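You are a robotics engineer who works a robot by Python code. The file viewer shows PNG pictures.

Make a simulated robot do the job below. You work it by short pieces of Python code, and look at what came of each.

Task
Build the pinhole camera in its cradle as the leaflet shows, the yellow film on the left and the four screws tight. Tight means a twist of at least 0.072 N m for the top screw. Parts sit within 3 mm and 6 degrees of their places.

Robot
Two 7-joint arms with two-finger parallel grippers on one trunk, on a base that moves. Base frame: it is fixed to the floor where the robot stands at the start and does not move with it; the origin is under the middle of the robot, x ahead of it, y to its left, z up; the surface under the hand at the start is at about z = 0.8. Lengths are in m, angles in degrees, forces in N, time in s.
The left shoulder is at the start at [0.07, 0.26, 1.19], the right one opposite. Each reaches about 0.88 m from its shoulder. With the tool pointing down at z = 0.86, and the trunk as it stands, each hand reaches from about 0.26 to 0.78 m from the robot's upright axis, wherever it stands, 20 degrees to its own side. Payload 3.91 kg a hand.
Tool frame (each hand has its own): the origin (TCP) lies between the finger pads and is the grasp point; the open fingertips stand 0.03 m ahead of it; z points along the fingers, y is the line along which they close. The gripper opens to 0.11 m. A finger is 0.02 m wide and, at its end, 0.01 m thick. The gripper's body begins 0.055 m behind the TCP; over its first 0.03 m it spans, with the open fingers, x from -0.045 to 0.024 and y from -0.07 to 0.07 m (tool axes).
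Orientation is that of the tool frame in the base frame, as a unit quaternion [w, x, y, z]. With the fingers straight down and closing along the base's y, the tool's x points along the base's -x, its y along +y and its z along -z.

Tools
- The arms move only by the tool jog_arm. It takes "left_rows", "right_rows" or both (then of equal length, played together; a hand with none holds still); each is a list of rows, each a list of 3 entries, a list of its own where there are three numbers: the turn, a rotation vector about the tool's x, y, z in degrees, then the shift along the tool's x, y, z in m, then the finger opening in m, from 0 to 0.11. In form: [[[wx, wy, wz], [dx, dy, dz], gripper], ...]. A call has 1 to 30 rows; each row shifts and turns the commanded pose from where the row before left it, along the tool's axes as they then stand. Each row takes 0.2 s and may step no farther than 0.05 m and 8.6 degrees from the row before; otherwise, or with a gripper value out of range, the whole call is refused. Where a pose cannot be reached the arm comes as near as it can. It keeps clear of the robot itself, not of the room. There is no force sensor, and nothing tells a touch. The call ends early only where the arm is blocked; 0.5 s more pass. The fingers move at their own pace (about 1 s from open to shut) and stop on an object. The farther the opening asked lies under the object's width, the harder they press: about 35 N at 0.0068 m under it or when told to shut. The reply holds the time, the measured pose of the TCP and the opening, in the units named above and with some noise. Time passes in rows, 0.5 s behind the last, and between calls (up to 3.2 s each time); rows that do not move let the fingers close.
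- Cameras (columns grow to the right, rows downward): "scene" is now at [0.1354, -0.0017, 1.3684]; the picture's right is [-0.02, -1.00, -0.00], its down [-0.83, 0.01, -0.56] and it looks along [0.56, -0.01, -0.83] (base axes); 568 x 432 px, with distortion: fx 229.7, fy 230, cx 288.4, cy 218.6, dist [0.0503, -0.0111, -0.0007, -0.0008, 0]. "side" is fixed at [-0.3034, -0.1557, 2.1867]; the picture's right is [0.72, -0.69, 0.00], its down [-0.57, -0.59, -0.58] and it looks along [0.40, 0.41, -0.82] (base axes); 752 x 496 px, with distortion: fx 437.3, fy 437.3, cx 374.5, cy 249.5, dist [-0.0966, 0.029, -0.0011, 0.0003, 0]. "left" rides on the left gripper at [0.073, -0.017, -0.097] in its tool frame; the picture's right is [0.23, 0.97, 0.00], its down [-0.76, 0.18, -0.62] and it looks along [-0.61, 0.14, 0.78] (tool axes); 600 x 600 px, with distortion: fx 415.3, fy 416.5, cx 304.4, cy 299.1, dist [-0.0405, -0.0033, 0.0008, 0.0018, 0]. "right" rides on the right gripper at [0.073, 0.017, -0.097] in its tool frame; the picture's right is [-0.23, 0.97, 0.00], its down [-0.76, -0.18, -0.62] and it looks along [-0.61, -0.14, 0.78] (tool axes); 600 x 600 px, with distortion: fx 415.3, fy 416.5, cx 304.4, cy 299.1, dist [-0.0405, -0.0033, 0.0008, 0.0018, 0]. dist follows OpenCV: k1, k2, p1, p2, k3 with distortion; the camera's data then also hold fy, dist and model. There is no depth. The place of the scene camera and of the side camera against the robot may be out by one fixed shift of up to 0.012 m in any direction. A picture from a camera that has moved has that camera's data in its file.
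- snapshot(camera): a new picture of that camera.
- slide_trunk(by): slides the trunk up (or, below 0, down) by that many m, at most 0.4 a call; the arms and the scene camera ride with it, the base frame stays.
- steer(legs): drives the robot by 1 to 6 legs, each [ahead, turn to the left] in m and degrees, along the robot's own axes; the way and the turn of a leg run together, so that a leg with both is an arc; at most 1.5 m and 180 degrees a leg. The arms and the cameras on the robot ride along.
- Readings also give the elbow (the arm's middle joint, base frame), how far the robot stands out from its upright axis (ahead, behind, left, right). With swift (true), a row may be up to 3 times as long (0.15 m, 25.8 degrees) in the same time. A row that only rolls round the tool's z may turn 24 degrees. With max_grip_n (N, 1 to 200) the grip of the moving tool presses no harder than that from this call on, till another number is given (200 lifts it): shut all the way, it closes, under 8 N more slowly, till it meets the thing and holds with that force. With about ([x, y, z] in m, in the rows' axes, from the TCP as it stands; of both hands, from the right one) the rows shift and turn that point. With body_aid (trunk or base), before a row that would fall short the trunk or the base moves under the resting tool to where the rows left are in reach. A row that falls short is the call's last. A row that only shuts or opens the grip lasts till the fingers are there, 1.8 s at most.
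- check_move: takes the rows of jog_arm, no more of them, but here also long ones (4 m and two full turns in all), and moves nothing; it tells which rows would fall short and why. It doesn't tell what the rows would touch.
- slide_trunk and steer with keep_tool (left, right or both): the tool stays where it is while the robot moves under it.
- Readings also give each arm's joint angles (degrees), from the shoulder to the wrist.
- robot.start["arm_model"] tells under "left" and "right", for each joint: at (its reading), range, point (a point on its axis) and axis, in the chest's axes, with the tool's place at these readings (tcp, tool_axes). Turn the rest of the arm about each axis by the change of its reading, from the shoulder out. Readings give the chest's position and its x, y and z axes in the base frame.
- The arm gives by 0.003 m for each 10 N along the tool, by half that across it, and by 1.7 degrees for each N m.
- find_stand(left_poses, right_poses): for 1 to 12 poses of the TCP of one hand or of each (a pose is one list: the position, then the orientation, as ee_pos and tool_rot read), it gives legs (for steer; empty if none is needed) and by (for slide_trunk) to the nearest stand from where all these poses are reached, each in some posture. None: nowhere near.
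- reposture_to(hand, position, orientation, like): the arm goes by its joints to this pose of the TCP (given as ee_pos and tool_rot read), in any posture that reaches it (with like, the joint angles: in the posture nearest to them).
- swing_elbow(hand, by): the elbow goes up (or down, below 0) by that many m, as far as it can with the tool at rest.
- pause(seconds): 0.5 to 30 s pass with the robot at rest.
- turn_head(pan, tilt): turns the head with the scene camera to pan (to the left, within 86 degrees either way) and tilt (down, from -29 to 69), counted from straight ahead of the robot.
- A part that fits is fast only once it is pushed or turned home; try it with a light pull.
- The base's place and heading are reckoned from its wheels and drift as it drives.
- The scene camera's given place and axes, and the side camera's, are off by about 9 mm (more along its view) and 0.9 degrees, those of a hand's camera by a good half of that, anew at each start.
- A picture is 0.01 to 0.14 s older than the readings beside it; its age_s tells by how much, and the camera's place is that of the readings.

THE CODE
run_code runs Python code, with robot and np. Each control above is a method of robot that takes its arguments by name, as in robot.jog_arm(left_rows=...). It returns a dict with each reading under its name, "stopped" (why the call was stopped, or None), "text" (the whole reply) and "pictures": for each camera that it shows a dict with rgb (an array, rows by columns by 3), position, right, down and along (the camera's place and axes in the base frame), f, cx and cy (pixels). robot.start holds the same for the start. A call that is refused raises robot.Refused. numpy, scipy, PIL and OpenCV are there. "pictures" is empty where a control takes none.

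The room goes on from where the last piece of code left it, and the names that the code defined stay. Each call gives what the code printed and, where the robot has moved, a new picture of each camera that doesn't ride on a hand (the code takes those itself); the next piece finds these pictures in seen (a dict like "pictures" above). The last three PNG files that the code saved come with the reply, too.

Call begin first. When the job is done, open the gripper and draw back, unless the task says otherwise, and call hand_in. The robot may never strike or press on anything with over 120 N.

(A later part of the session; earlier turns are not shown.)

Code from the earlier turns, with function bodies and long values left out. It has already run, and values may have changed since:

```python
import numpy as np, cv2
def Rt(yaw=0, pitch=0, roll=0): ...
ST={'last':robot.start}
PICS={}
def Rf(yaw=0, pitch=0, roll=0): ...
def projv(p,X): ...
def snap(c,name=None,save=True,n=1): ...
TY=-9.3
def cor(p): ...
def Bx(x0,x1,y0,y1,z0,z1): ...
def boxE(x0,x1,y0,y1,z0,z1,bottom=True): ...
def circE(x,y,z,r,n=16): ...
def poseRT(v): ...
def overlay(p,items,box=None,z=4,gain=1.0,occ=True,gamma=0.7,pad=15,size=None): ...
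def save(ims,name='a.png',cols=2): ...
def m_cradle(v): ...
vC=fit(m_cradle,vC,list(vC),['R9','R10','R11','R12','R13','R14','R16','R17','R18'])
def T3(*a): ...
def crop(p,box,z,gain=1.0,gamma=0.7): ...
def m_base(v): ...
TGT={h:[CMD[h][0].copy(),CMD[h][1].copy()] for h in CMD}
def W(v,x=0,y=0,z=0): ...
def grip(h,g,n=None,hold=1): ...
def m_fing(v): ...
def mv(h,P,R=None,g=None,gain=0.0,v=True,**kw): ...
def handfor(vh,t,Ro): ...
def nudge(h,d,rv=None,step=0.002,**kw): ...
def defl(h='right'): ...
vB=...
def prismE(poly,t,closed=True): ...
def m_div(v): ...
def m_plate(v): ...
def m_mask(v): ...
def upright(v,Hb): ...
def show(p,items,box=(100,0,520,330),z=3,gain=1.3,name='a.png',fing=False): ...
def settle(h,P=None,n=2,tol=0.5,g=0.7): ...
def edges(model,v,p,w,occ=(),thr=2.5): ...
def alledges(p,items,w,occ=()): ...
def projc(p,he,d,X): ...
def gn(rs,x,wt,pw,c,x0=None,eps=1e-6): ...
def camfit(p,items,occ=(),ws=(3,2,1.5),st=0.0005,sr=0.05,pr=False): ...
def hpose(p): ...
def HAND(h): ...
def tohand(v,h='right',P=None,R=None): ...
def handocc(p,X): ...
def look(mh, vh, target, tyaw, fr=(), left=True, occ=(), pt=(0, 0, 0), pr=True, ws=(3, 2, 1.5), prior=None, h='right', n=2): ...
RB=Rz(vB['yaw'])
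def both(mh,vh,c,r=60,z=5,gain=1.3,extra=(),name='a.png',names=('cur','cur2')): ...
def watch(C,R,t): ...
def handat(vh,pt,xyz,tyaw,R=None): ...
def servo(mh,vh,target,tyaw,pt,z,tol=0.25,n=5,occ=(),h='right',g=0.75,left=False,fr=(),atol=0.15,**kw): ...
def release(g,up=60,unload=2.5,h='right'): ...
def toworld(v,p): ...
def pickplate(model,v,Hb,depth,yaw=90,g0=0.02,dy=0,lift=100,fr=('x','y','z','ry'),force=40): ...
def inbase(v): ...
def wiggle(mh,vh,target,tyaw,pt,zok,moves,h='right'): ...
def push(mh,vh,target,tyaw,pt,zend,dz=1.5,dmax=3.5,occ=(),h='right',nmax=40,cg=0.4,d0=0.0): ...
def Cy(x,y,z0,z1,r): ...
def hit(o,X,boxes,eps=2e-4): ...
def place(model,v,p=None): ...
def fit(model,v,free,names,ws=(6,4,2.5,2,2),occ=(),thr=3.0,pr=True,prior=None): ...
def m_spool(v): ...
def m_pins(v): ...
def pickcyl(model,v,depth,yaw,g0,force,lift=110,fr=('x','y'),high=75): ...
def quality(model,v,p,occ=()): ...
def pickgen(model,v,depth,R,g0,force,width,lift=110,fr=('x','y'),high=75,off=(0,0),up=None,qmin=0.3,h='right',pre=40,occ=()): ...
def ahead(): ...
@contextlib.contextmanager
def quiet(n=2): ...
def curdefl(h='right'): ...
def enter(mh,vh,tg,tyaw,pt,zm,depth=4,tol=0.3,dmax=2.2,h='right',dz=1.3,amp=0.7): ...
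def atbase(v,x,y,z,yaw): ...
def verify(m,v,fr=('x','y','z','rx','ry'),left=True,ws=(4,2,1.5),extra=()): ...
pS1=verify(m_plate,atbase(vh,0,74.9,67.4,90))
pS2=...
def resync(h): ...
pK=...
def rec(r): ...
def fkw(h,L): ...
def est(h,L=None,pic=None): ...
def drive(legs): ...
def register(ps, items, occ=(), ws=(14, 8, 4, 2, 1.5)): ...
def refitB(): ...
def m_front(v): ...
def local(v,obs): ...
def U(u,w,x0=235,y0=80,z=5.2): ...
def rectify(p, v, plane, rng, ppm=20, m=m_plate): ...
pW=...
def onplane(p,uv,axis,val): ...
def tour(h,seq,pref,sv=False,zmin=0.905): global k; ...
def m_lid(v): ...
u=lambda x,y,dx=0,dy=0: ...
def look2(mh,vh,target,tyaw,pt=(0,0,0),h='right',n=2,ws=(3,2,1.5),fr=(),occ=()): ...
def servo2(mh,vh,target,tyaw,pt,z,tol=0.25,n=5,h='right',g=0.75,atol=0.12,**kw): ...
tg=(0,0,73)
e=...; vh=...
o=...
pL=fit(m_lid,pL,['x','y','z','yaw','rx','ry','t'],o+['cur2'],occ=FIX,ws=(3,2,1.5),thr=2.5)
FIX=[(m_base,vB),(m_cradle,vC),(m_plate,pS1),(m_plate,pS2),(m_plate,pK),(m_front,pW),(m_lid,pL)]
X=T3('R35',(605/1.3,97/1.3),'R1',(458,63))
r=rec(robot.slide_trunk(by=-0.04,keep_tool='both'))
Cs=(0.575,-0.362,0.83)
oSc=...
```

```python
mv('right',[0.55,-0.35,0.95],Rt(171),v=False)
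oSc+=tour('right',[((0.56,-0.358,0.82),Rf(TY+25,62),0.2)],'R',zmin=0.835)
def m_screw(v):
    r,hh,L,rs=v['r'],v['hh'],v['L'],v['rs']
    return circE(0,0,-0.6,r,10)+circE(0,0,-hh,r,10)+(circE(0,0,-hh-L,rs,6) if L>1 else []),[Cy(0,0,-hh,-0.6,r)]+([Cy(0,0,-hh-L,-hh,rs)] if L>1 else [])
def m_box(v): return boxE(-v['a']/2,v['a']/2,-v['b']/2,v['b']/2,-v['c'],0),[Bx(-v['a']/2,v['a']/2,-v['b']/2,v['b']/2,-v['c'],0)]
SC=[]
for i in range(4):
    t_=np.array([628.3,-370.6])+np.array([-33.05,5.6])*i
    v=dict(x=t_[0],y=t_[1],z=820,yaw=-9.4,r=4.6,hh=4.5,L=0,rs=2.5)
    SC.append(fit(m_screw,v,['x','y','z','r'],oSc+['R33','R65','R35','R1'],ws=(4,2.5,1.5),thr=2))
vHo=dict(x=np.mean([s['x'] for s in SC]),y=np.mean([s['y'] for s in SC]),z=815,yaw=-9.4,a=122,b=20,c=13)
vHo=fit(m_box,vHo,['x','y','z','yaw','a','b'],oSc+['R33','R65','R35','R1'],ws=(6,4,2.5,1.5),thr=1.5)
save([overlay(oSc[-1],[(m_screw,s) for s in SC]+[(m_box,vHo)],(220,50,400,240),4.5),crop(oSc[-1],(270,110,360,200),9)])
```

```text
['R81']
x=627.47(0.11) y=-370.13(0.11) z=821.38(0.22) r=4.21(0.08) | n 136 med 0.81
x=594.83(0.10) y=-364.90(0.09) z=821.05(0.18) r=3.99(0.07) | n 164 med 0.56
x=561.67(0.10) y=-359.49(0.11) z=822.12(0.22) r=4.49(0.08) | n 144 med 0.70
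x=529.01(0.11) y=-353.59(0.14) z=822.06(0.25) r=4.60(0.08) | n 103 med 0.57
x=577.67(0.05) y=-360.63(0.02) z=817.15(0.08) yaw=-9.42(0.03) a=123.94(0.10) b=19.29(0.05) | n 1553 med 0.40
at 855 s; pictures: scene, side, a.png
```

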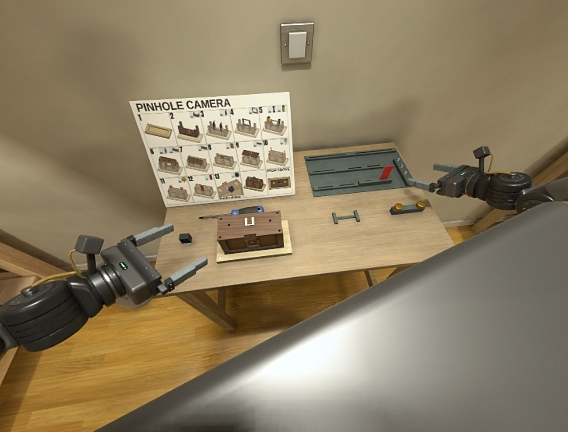

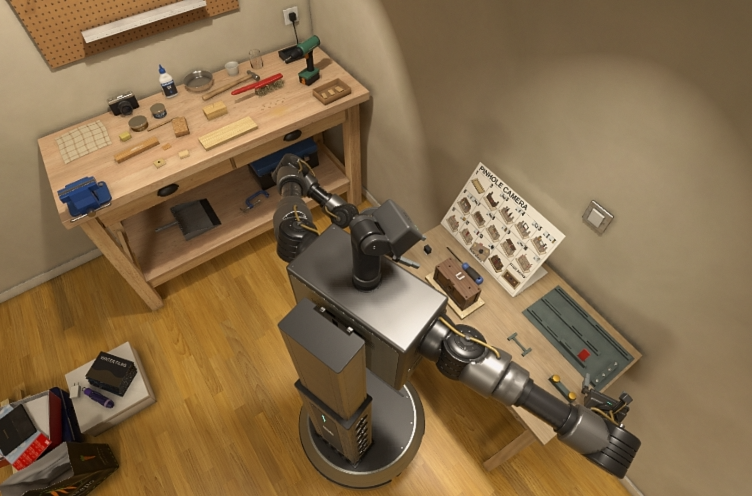

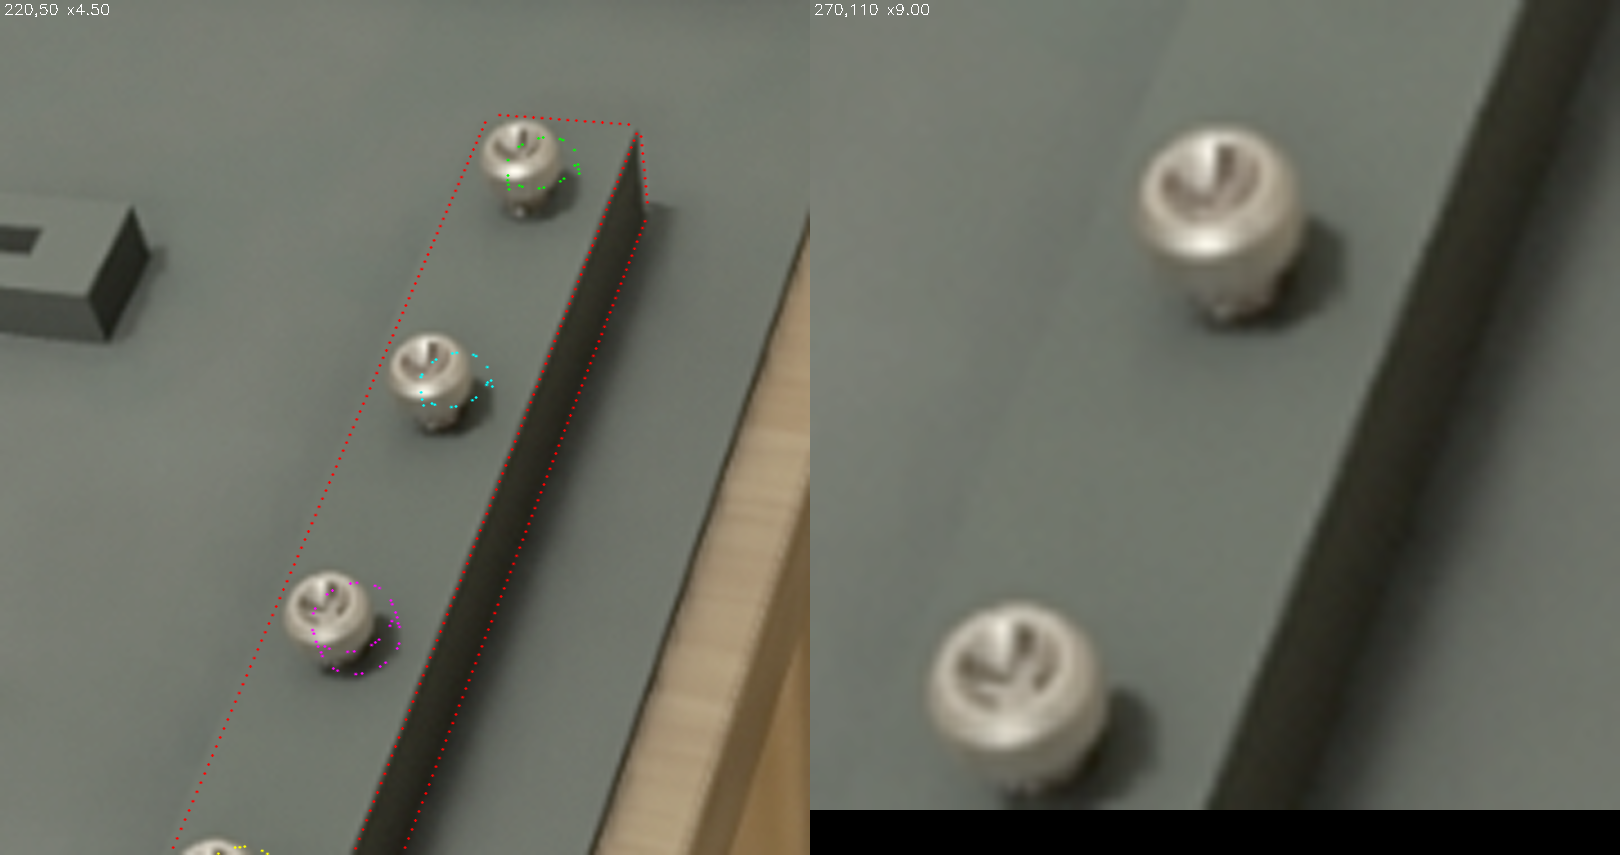

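```python
P3=[]
for a,b,c in(((129,531),(141,90),(520,145)),((371,484),(213,377),(428,358)),((622,435),(270,612),(325,597))):
    X,r=T3(oSc[0],U(*a,220,40,3.5),oSc[1],U(*b,220,40,3.5),oSc[2],U(*c,220,50,4.5));print(X,r);P3.append(X)
P3.append(2*P3[2]-P3[1]);SC=[]
for X in P3:
    v=dict(x=X[0],y=X[1],z=np.mean([x_[2] for x_ in P3[:3]]),yaw=-9.4,r=4.6,hh=5,L=0,rs=2.5)
    SC.append(fit(m_screw,v,['x','y','z','r','hh'],oSc,ws=(2.5,1.5),thr=2,prior=dict(z=.7,hh=.7)))
save([overlay(oSc[-1],[(m_screw,s) for s in SC],(270,110,360,200),8),overlay(oSc[0],[(m_screw,s) for s in SC],(240,140,350,220),7)])
```

```text
[ 612.8 -367.2  826. ] 41.4
[ 580.1 -362.7  828.4] 43.1
[ 548.4 -358.3  830.8] 44.2
x=612.93(0.68) y=-366.48(0.85) z=828.29(0.49) r=4.92(0.74) hh=4.98(0.68) | n 16 med 0.27
x=580.80(0.80) y=-362.48(0.79) z=828.36(0.43) r=5.39(0.90) hh=5.00(0.66) | n 19 med 0.34
x=549.46(1.08) y=-357.32(0.85) z=828.46(0.69) r=4.77(1.05) hh=5.00(0.70) | n 10 med 0.26
x=516.44(0.26) y=-354.28(0.30) z=828.67(0.48) r=4.94(0.17) hh=4.70(0.56) | n 22 med 0.36
at 855 s; pictures: a.png
```

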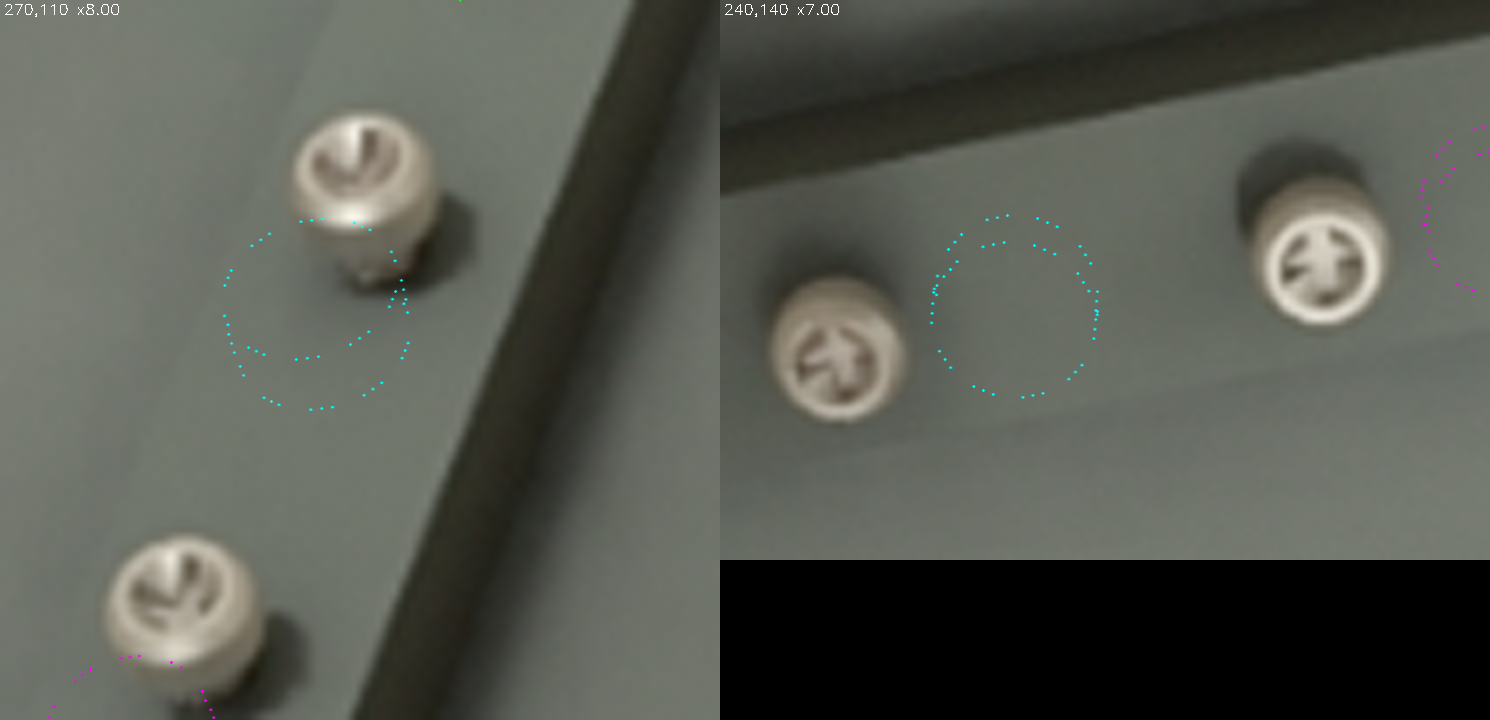

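```python
P3=[]
for ob in([(1,(141,90)),(2,(520,145))],[(0,(129,531)),(1,(213,377)),(2,(428,358))],[(0,(371,484)),(1,(270,612)),(2,(325,597))]):
    X,r=T3(*sum([[oSc[i],U(*uv,220,50 if i==2 else 40,4.5 if i==2 else 3.5)] for i,uv in ob],[]));print(X,r);P3.append(X)
P3.append(2*P3[2]-P3[1]);SC=[]
for X in P3:
    v=dict(x=X[0],y=X[1],z=np.mean([x_[2] for x_ in P3[:3]]),yaw=-9.4,r=4.4,hh=5,L=0,rs=2.5)
    SC.append(fit(m_screw,v,['x','y','z','r','hh'],oSc,ws=(2.5,1.5),thr=2,prior=dict(z=.7,hh=.7)))
save([overlay(oSc[-1],[(m_screw,s) for s in SC],(270,110,360,200),6),overlay(oSc[0],[(m_screw,s) for s in SC],(240,140,350,220),6)])
```

```text
[ 626.2 -368.8  824.4] 0.9
[ 593.5 -363.3  825. ] 1.2
[ 561.1 -357.9  825.6] 1.0
x=625.90(0.09) y=-369.02(0.10) z=825.15(0.24) r=4.54(0.07) hh=4.32(0.37) | n 95 med 0.44
x=593.50(0.10) y=-363.22(0.12) z=825.11(0.25) r=4.28(0.08) hh=4.50(0.38) | n 87 med 0.39
x=560.97(0.12) y=-357.57(0.16) z=825.17(0.30) r=4.09(0.09) hh=5.04(0.40) | n 84 med 0.50
x=528.46(0.11) y=-352.07(0.15) z=825.25(0.28) r=4.00(0.09) hh=5.21(0.38) | n 79 med 0.42
at 855 s; pictures: a.png
```

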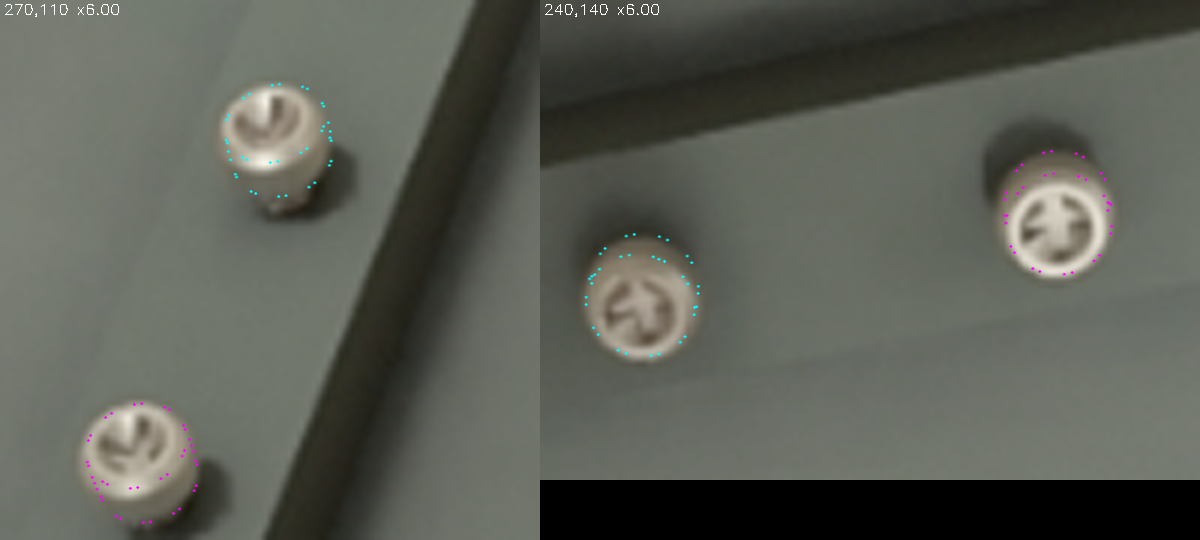

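```python
for s in SC: s.update(z=825.25,r=4.35,hh=5)
def fine(model,v,goal,h='right',n=4,fr=('x','y'),tolz=0.45,tol=0.4,occ=(),extra=None):
    # bring the TCP to goal (mm, part frame) by pictures of the part
    for i in range(n+1):
        p=snap(h,'pk',save=False,n=2)
        if extra: camfit(p,extra,[(model,v)]+list(occ),ws=(2.5,1.5))
        v3=fit(model,v,list(fr),[p],ws=(3,2,1.5),thr=2,prior=dict(x=.7,y=.7,z=.5),pr=False,occ=occ)
        t_,R_=poseRT(v3);e=R_.T@(hpose(p)[0]-t_)*1000-goal;print('fine',np.round(e,2),'q %.2f'%quality(model,v3,p,occ))
        if (abs(e[2])<tolz and np.abs(e[:2]).max()<tol) or i==n: break
        nudge(h,R_@(-e*[0.7,0.7,0.85]),step=0.0015)
    return v3,p
def pickscrew(v,yaw=170.6,force=20):
    mv('right',W(v,0,0,90),Rt(yaw),0.018,hold=3,gain=.4,v=False)
    mv('right',W(v,0,0,40),step=0.006,gain=.4,v=False)
    p=snap('right','pk',save=False,n=2);v2=fit(m_screw,v,['x','y'],[p],ws=(4,2,1.5),thr=2,prior=dict(x=1,y=1));ql=quality(m_screw,v2,p);print('quality',ql)
    if ql<0.3: save(overlay(p,[(m_screw,v2)],(200,80,400,260),4));raise RuntimeError('screw not seen')
    mv('right',W(v2,0,0,27),step=0.003,gain=.3,v=False)
    v3,p=fine(m_screw,v2,np.array([0,0,25.0]))
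    g=grip('right',0.0,force,hold=2)
    if not 0.006<g<0.0095: raise RuntimeError('opening')
    vh=tohand(v3,'right',*hpose(p));vh['y']=0.05
    nudge('right',[0,0,16],step=0.002);nudge('right',[0,0,60],step=0.012);print({k_:round(float(vh[k_]),2) for k_ in('x','y','z','yaw','rx','ry')})
    return vh
mv('right',[0.52,-0.35,0.95],Rt(171),v=False)
vh=pickscrew(SC[3])
watch(W(vB,0,60,110),Rf(-85,78),0.22);print(RB.T@(TGT['left'][0]-W(vB)))
mv('right',[0.5,-0.05,0.99],v=False)
mv('right',W(vB,0,20,140),Rt(260.6),v=False);mv('right',W(vB,0,50,138),step=0.01,hold=1)
p=snap('right','cur',save=False,n=3);q=snap('left','cur2',save=False,n=3);q['pair']=p
vh['L']=10
camfit(p,FIX);camfit(q,FIX)
ims=[]
for n in('cur','cur2'):
    u,w=projv(cor(PICS[n]),place(m_screw,vh,p)[2])[0].astype(int);ims.append(overlay(n,[(m_screw,vh)],(u-35,w-35,u+35,w+40),9,1.1))
save(ims)
```

```text
x=528.87(0.15) y=-352.05(0.15) | n 27 med 0.35
quality 0.6152597
fine [0.51 0.4  0.53] q 0.63
fine [ 0.97 -0.86  0.08] q 0.62
fine [-0.34  0.05  0.04] q 0.66
opening 0.0081 
{'x': 0.3, 'y': 0.05, 'z': 25.04, 'yaw': 0.34, 'rx': -179.93, 'ry': -0.11}
[-0.0196  0.1566  0.147 ]
right tgt [467.2 250.9 961.6] err [-2.7 -0.   2.4] [ 0.12  0.07 -0.11] open 0.0081
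at 877 s; pictures: scene, side, a.png
```

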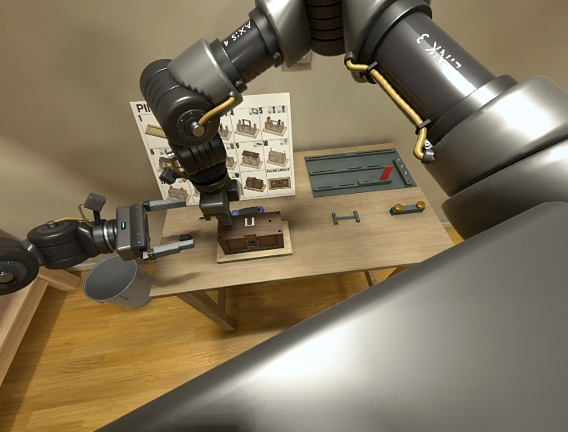

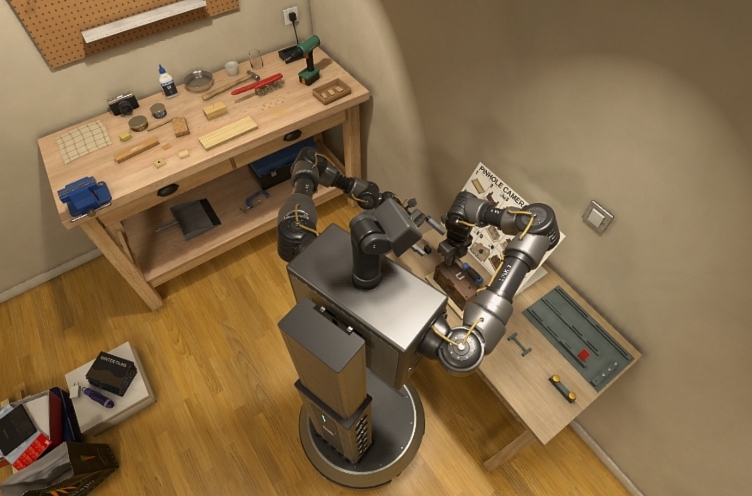

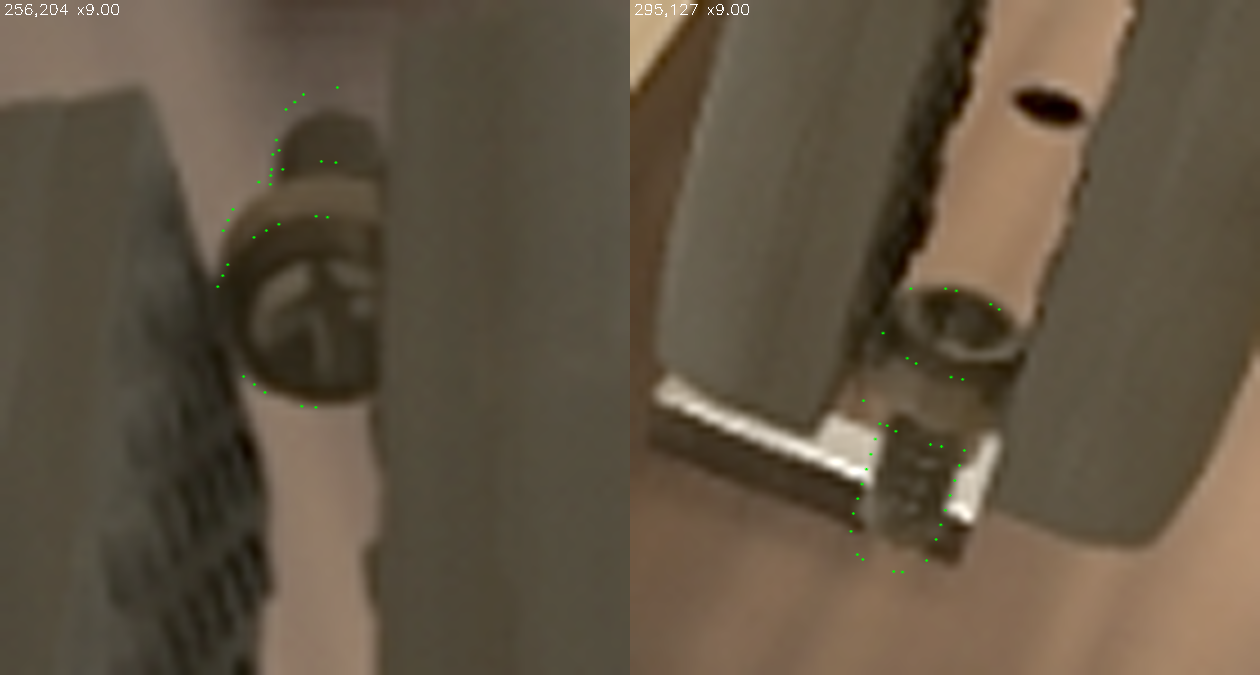

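```python
import inspect
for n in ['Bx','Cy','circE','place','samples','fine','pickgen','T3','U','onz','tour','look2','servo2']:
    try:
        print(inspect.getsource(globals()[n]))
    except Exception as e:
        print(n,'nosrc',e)
rec(robot.pause(seconds=0.5))
vh,e,a=look(m_screw,vh,(28,75,73.95),0,pt=(0,0,-15),n=3)
both(m_screw,vh,W(vB,0,50,138-25-8),r=45,z=8,gain=1.3)
save([PICS['cur']['rgb'],PICS['cur2']['rgb']],'b.png')
print(ST['last']['right_joint angles'])
```

```text
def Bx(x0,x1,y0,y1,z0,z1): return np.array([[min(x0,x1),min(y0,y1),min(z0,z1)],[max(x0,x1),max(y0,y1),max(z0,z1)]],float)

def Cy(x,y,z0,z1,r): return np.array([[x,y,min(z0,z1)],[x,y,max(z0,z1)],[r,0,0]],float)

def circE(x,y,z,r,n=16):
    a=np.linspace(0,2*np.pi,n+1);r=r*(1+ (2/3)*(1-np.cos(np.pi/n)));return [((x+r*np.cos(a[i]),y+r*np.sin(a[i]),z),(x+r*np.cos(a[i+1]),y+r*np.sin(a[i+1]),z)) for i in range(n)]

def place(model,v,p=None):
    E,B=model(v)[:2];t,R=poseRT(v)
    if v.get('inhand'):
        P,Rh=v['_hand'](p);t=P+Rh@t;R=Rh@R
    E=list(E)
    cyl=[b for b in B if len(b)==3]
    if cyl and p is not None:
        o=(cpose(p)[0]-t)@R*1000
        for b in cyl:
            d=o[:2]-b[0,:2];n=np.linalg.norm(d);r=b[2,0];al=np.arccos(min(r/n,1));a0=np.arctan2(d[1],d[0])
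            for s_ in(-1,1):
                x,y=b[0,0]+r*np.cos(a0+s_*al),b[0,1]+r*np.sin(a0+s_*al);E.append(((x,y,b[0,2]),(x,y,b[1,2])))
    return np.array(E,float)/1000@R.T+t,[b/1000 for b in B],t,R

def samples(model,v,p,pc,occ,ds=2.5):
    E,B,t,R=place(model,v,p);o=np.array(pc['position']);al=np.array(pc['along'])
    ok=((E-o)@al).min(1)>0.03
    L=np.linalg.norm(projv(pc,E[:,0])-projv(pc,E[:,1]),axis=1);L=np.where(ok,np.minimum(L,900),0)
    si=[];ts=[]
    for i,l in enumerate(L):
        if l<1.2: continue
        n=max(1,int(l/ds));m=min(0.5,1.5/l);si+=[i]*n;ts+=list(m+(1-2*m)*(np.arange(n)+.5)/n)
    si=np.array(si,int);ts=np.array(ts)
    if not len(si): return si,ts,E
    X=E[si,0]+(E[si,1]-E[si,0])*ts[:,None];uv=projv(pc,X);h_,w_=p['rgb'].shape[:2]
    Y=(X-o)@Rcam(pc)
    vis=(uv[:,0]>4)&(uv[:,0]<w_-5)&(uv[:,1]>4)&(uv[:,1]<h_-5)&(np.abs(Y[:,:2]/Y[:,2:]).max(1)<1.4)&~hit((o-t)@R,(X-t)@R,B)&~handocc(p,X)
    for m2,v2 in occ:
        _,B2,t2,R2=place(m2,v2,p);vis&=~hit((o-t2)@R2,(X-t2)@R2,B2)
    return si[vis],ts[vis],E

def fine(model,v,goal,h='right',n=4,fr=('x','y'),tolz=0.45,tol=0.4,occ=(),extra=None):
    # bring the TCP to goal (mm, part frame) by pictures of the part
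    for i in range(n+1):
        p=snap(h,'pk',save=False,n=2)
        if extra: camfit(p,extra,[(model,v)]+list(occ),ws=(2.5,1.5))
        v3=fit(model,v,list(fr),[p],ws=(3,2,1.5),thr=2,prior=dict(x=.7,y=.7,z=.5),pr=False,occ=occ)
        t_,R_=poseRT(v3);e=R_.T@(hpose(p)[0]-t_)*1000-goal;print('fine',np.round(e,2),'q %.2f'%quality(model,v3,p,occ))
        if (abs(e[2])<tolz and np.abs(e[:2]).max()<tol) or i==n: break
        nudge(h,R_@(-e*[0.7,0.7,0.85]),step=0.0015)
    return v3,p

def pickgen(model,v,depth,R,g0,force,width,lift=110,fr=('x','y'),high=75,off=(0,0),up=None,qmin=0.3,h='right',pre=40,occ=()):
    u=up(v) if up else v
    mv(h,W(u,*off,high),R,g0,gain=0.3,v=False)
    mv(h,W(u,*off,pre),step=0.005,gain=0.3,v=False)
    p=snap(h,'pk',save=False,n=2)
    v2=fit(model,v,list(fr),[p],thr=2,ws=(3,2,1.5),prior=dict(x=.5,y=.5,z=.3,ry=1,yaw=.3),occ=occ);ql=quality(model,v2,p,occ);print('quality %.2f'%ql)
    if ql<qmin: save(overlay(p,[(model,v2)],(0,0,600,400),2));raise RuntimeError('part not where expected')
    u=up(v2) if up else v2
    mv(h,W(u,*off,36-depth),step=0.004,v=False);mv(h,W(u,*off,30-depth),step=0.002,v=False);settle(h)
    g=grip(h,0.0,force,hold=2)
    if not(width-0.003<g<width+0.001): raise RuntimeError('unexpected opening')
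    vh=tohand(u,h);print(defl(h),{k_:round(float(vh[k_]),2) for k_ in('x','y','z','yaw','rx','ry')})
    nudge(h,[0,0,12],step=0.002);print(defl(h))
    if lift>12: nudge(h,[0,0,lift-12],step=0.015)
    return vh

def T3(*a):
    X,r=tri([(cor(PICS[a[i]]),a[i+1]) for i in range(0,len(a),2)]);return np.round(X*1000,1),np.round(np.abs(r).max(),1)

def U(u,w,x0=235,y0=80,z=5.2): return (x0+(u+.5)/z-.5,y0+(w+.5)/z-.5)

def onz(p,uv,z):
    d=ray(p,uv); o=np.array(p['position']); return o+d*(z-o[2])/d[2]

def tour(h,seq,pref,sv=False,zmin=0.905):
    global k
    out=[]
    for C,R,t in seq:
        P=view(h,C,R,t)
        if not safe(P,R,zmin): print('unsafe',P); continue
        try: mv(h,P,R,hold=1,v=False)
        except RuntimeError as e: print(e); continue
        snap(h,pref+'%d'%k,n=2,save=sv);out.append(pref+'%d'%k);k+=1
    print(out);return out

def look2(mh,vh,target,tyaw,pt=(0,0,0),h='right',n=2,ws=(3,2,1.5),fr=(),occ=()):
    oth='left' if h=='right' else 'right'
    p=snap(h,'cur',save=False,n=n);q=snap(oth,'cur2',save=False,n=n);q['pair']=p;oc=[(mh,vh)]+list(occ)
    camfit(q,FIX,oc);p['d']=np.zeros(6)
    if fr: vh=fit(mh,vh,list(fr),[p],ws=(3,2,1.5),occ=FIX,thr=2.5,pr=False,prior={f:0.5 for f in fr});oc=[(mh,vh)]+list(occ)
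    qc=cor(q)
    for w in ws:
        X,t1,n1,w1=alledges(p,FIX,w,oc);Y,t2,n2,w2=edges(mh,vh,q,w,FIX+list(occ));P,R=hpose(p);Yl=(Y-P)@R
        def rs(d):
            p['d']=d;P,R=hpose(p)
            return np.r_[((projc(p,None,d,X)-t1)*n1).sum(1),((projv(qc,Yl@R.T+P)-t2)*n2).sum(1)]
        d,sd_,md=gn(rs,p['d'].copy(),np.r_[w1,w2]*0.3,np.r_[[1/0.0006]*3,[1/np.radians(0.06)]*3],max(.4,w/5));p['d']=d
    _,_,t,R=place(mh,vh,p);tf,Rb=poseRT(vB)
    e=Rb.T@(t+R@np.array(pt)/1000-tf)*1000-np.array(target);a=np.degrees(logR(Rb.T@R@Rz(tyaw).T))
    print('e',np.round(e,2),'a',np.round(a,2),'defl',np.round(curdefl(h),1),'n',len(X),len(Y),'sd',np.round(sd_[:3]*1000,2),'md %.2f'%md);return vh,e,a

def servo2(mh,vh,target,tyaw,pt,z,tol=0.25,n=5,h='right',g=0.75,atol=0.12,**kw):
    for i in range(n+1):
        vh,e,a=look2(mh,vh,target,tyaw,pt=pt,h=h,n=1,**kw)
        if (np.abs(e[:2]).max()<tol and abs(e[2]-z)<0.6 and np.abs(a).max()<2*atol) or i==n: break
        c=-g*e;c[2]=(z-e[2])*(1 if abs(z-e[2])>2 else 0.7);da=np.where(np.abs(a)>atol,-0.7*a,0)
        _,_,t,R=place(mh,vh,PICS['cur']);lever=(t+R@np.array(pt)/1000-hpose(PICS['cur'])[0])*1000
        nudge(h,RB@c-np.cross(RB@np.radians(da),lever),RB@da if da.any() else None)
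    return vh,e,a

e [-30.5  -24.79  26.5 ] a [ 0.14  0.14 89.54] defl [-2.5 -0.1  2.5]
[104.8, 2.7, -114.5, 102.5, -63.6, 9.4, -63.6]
at 878 s; pictures: scene, side, a.png, b.png
```

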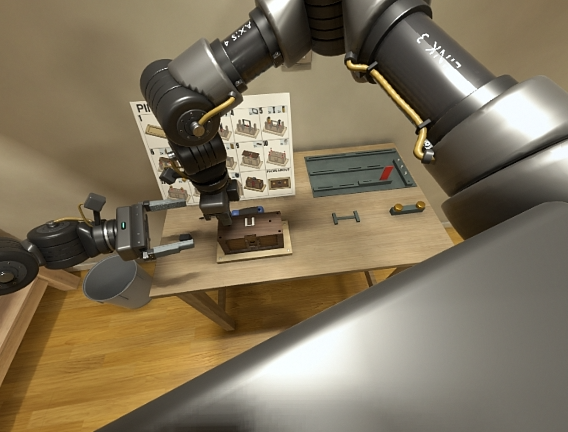

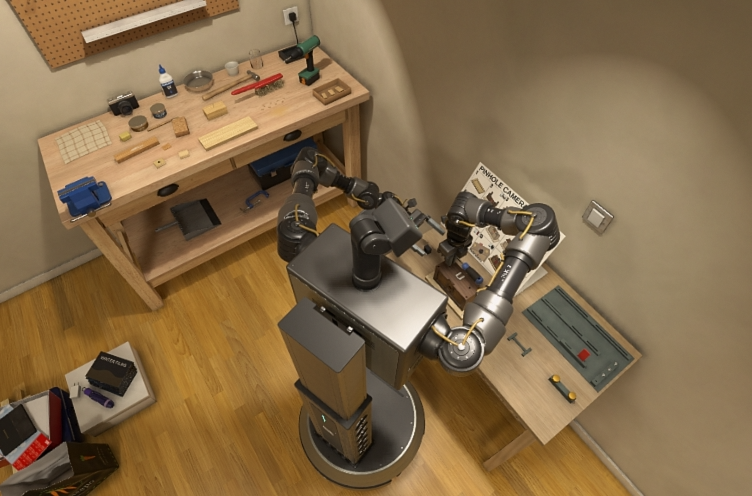

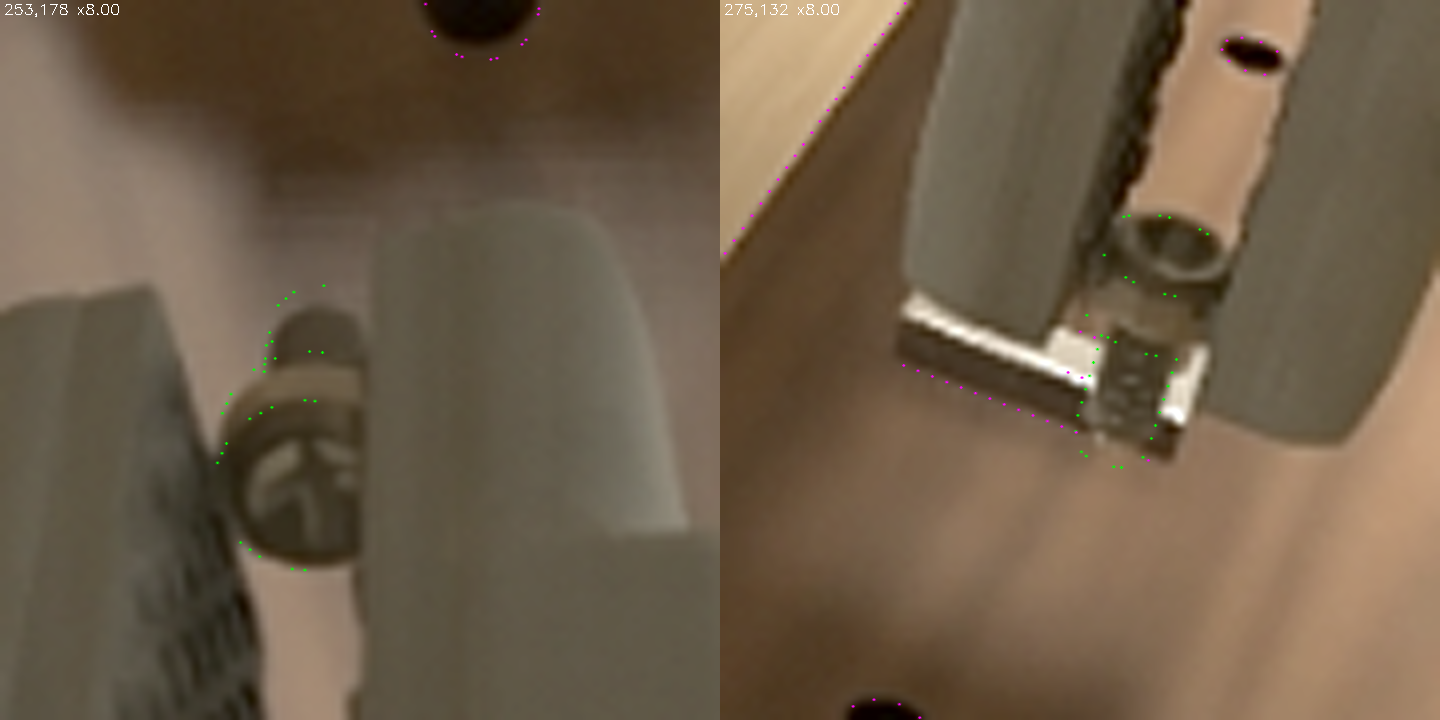

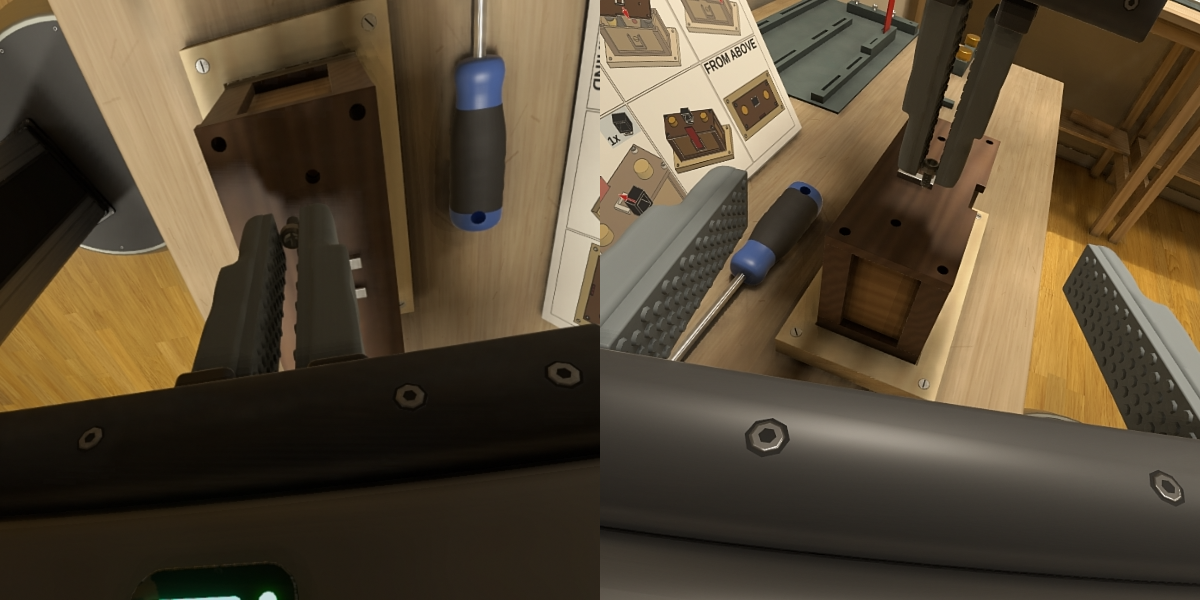

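```python
p=PICS['cur'];q=PICS['cur2'];print(p['d'],q['d'])
a=overlay(p,[(m_lid,pL)]+FIX[:-1],(170,0,450,340),3,1.5)
p['d']=np.zeros(6)
b=overlay(p,[(m_lid,pL)]+FIX[:-1],(170,0,450,340),3,1.5)
save([a,b])
q['d']=np.zeros(6)
save([overlay(q,[(m_lid,pL)]+FIX[:-1],(160,100,440,420),3,1.3)],'b.png')
```

```text
[-0.0003  0.0003 -0.0002 -0.0005  0.0007  0.0002] [-0.0002  0.0001  0.0001  0.0001 -0.      0.0001]
at 878 s; pictures: a.png, b.png
```

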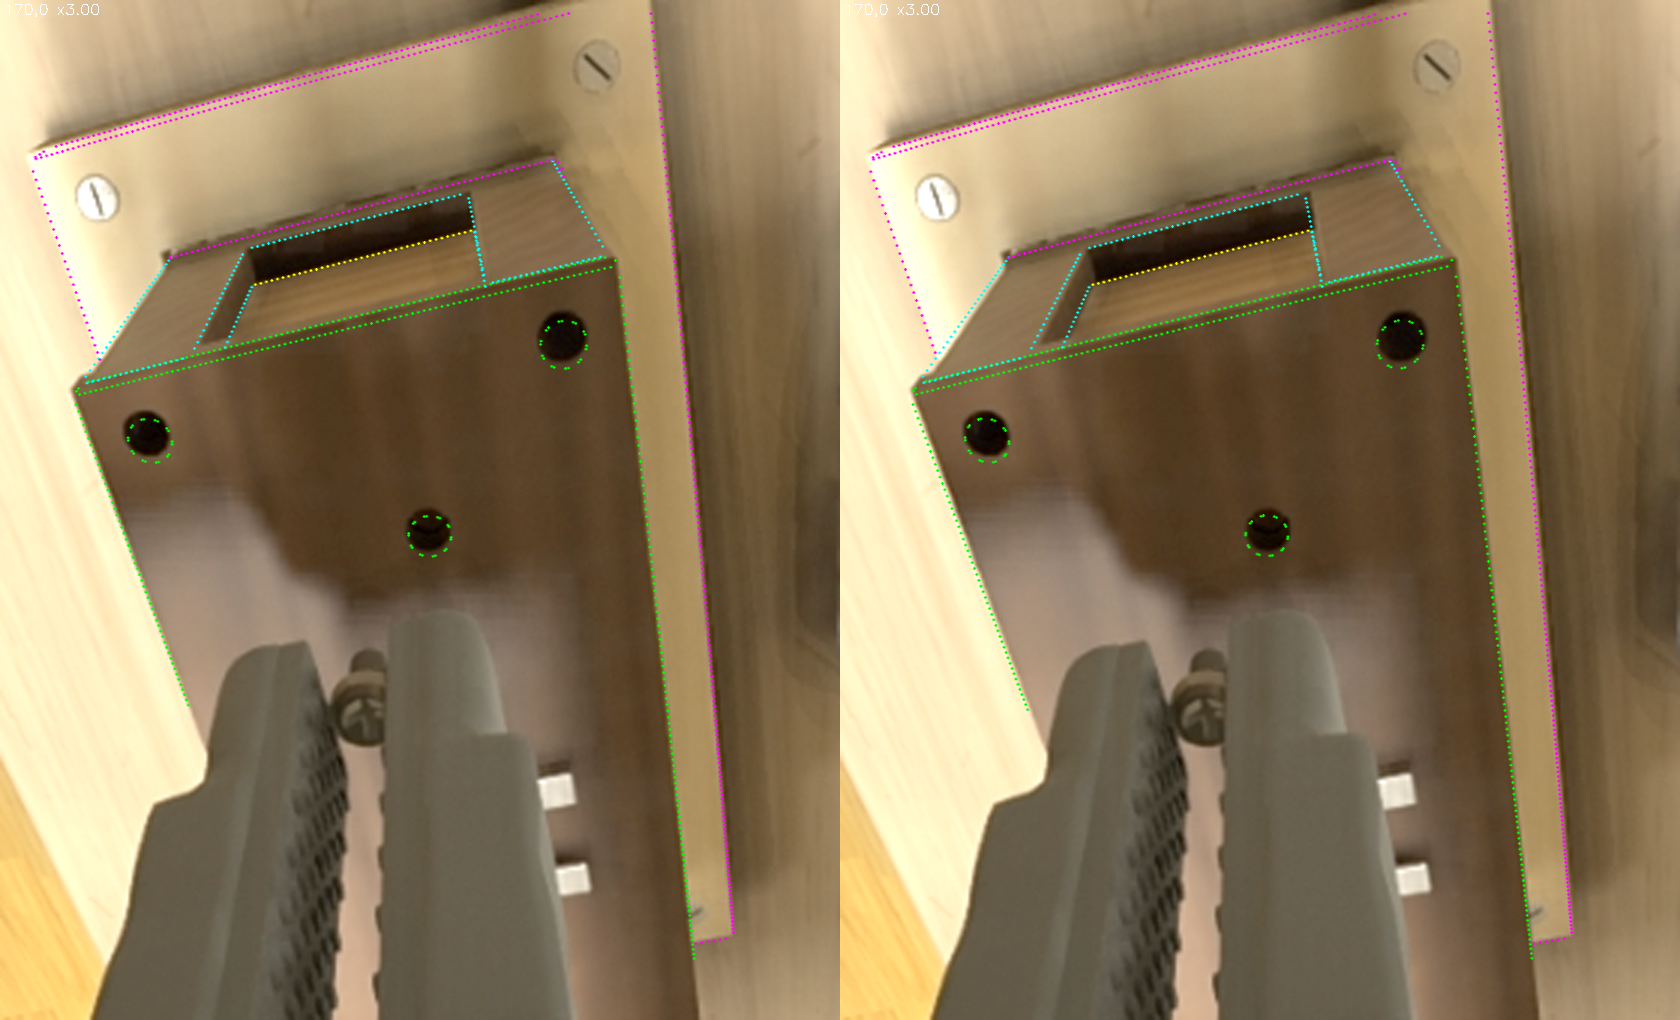

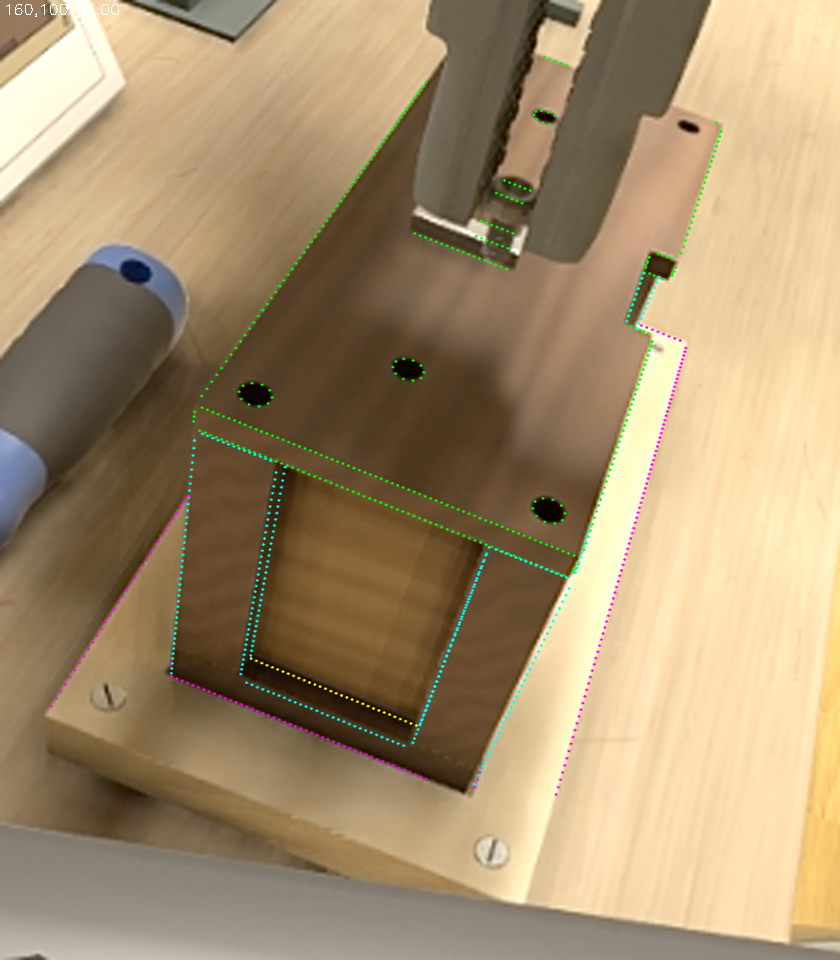

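```python
HOLES=[(28.02,74.95),(-28.02,74.95),(28.02,-74.95),(-28.02,-74.95),(5.96,53.5),(5.96,-53.5)]
OPEN=set(range(6))
def m_holes(v):
    E=[]
    for i in OPEN: E+=circE(*HOLES[i],0,3.02,12)
    return E,[]
def camfit(p,items,occ=(),ws=(2,1.5),st=0.0007,sr=0.06,pr=False):
    p['d']=np.zeros(6);pri=np.r_[[1/st]*3,[1/np.radians(sr)]*3]
    if OPEN:
        for w in (5,3):
            try: X,tg,nn,wt=alledges(p,[(m_holes,pL)],w,list(occ)+list(items))
            except Exception as e: X=[]
            if len(X)<10: break
            p['d'],sd_,md=gn(lambda d:((projc(p,None,d,X)-tg)*nn).sum(1),p['d'],wt*0.6,pri,max(.4,w/5))
    for w in ws:
        X,tg,nn,wt=alledges(p,items,w,occ)
        if len(X)<10: print('few edges');return
        p['d'],sd_,md=gn(lambda d:((projc(p,None,d,X)-tg)*nn).sum(1),p['d'],wt*0.3,pri,max(.4,w/5))
    if pr: print('cam d',np.round(p['d'][:3]*1000,2),np.round(np.degrees(p['d'][3:]),2),'sd',np.round(sd_[:3]*1000,2),'n',len(X),'med %.2f'%md)
p=PICS['cur'];q=PICS['cur2']
camfit(p,FIX,[(m_screw,vh)],pr=True);camfit(q,FIX,[(m_screw,vh)],pr=True)
v1=dict(vh,L=8.5,rs=2.0)
v1=fit(m_screw,v1,['L','rs','x','z','ry','r'],[p,q],ws=(2,1.5,1.5),thr=2,prior=dict(L=1,rs=.3,x=.4,z=.4,ry=1.5,r=.15))
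both(m_screw,v1,W(vB,0,50,138-25-8),r=45,z=8,gain=1.3)
save([overlay(p,[(m_lid,pL)]+FIX[:-1],(170,0,450,340),3,1.5)],'b.png')
print([k_ for k_ in PICS])
```

```text
cam d [-0.41 -0.82 -0.26] [-0.05  0.05  0.02] sd [0.19 0.18 0.27] n 710 med 0.25
cam d [-0.28  0.14  0.1 ] [ 0.01 -0.    0.01] sd [0.24 0.29 0.31] n 683 med 0.25
L=8.39(0.61) rs=2.14(0.17) x=0.36(0.21) z=25.15(0.27) ry=-0.08(1.23) r=4.30(0.10) | n 45 med 0.58
['L1', 'L2', 'L3', 'L4', 'L5', 'L6', 'L7', 'L8', 'L9', 'L0', 'C5', 'C4', 'C3', 'C2', 'C6', 'C7', 'C8', 'C9', 'C10', 'C15', 'C14', 'C13', 'C12', 'C11', 'T0', 'R0', 'R1', 'R2', 'R3', 'R4', 'R5', 'R6', 'R7', 'R8', 'R9', 'R10', 'R11', 'R12', 'R13', 'R14', 'R15', 'R16', 'R17', 'R18', 'R19', 'R20', 'R21', 'R22', 'R23', 'R24', 'G0', 'G1', 'G2', 'G3', 'G4', 'cur', 'R25', 'R26', 'R27', 'R28', 'R29', 'R30', 'R31', 'R32', 'R33', 'R34', 'R35', 'H1', 'L36', 'L37', 'L38', 'L39', 'L40', 'L41', 'L42', 'L43', 'cur2', 'pk', 'R44', 'R45', 'R46', 'R47', 'R48', 'R49', 'R50', 'R51', 'R52', 'R53', 'R54', 'R55', 'R56', 'F1', 'R57', 'R58', 'R59', 'R60', 'R61', 'R62', 'R63', 'R64', 'R65', 'R66', 'R67', 'R68', 'R69', 'W90', 'W65', 'W115', 'R70', 'R71', 'R72', 'R73', 'R74', 'R75', 'R76', 'R77', 'R78', 'R79', 'R80', 'R81']
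at 878 s; pictures: a.png, b.png
```

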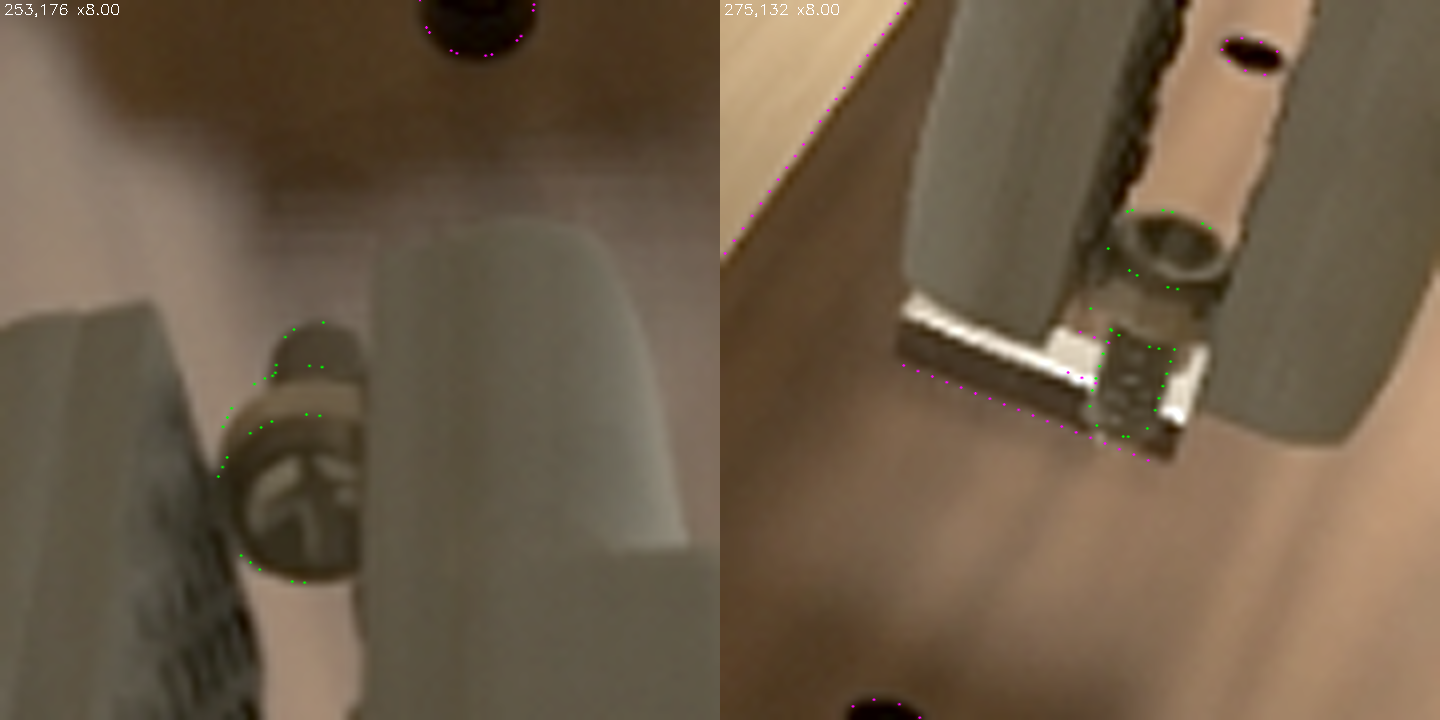

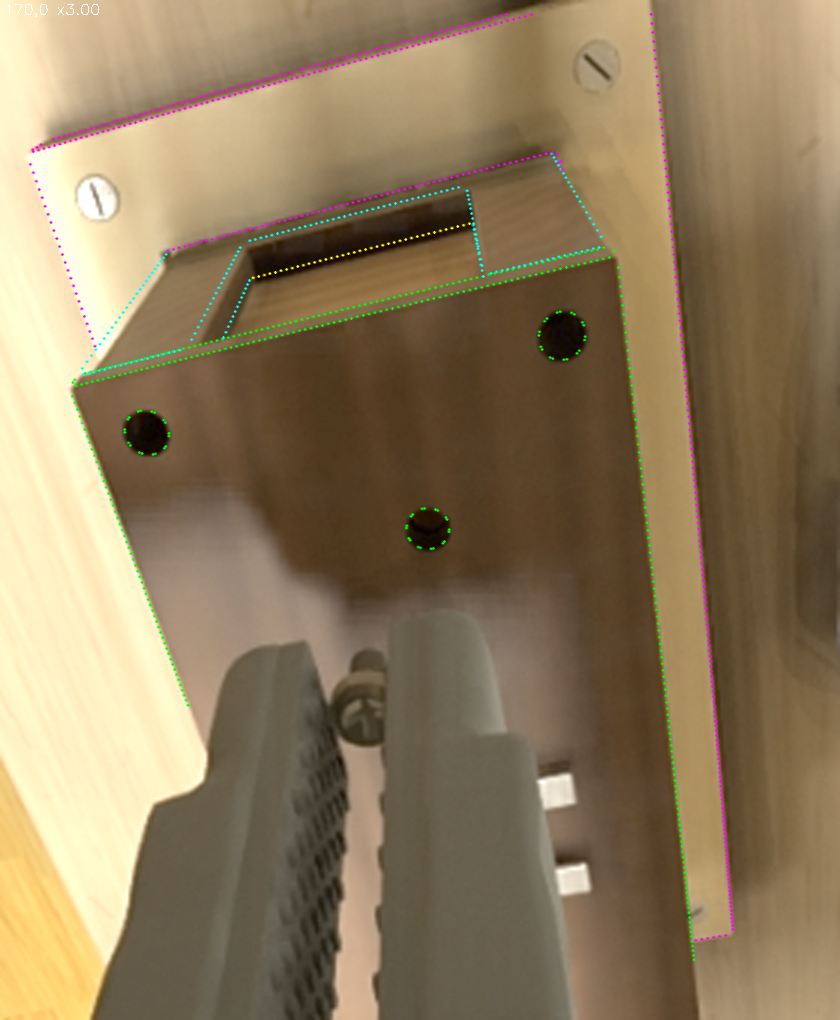

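```python
vh=dict(v1,L=8.5,rs=2.1)
save([PICS[n]['rgb'] for n in ['C10','C11','C12','C13','C14','C15']],'a.png',3)
```

```text
at 878 s; pictures: a.png
```

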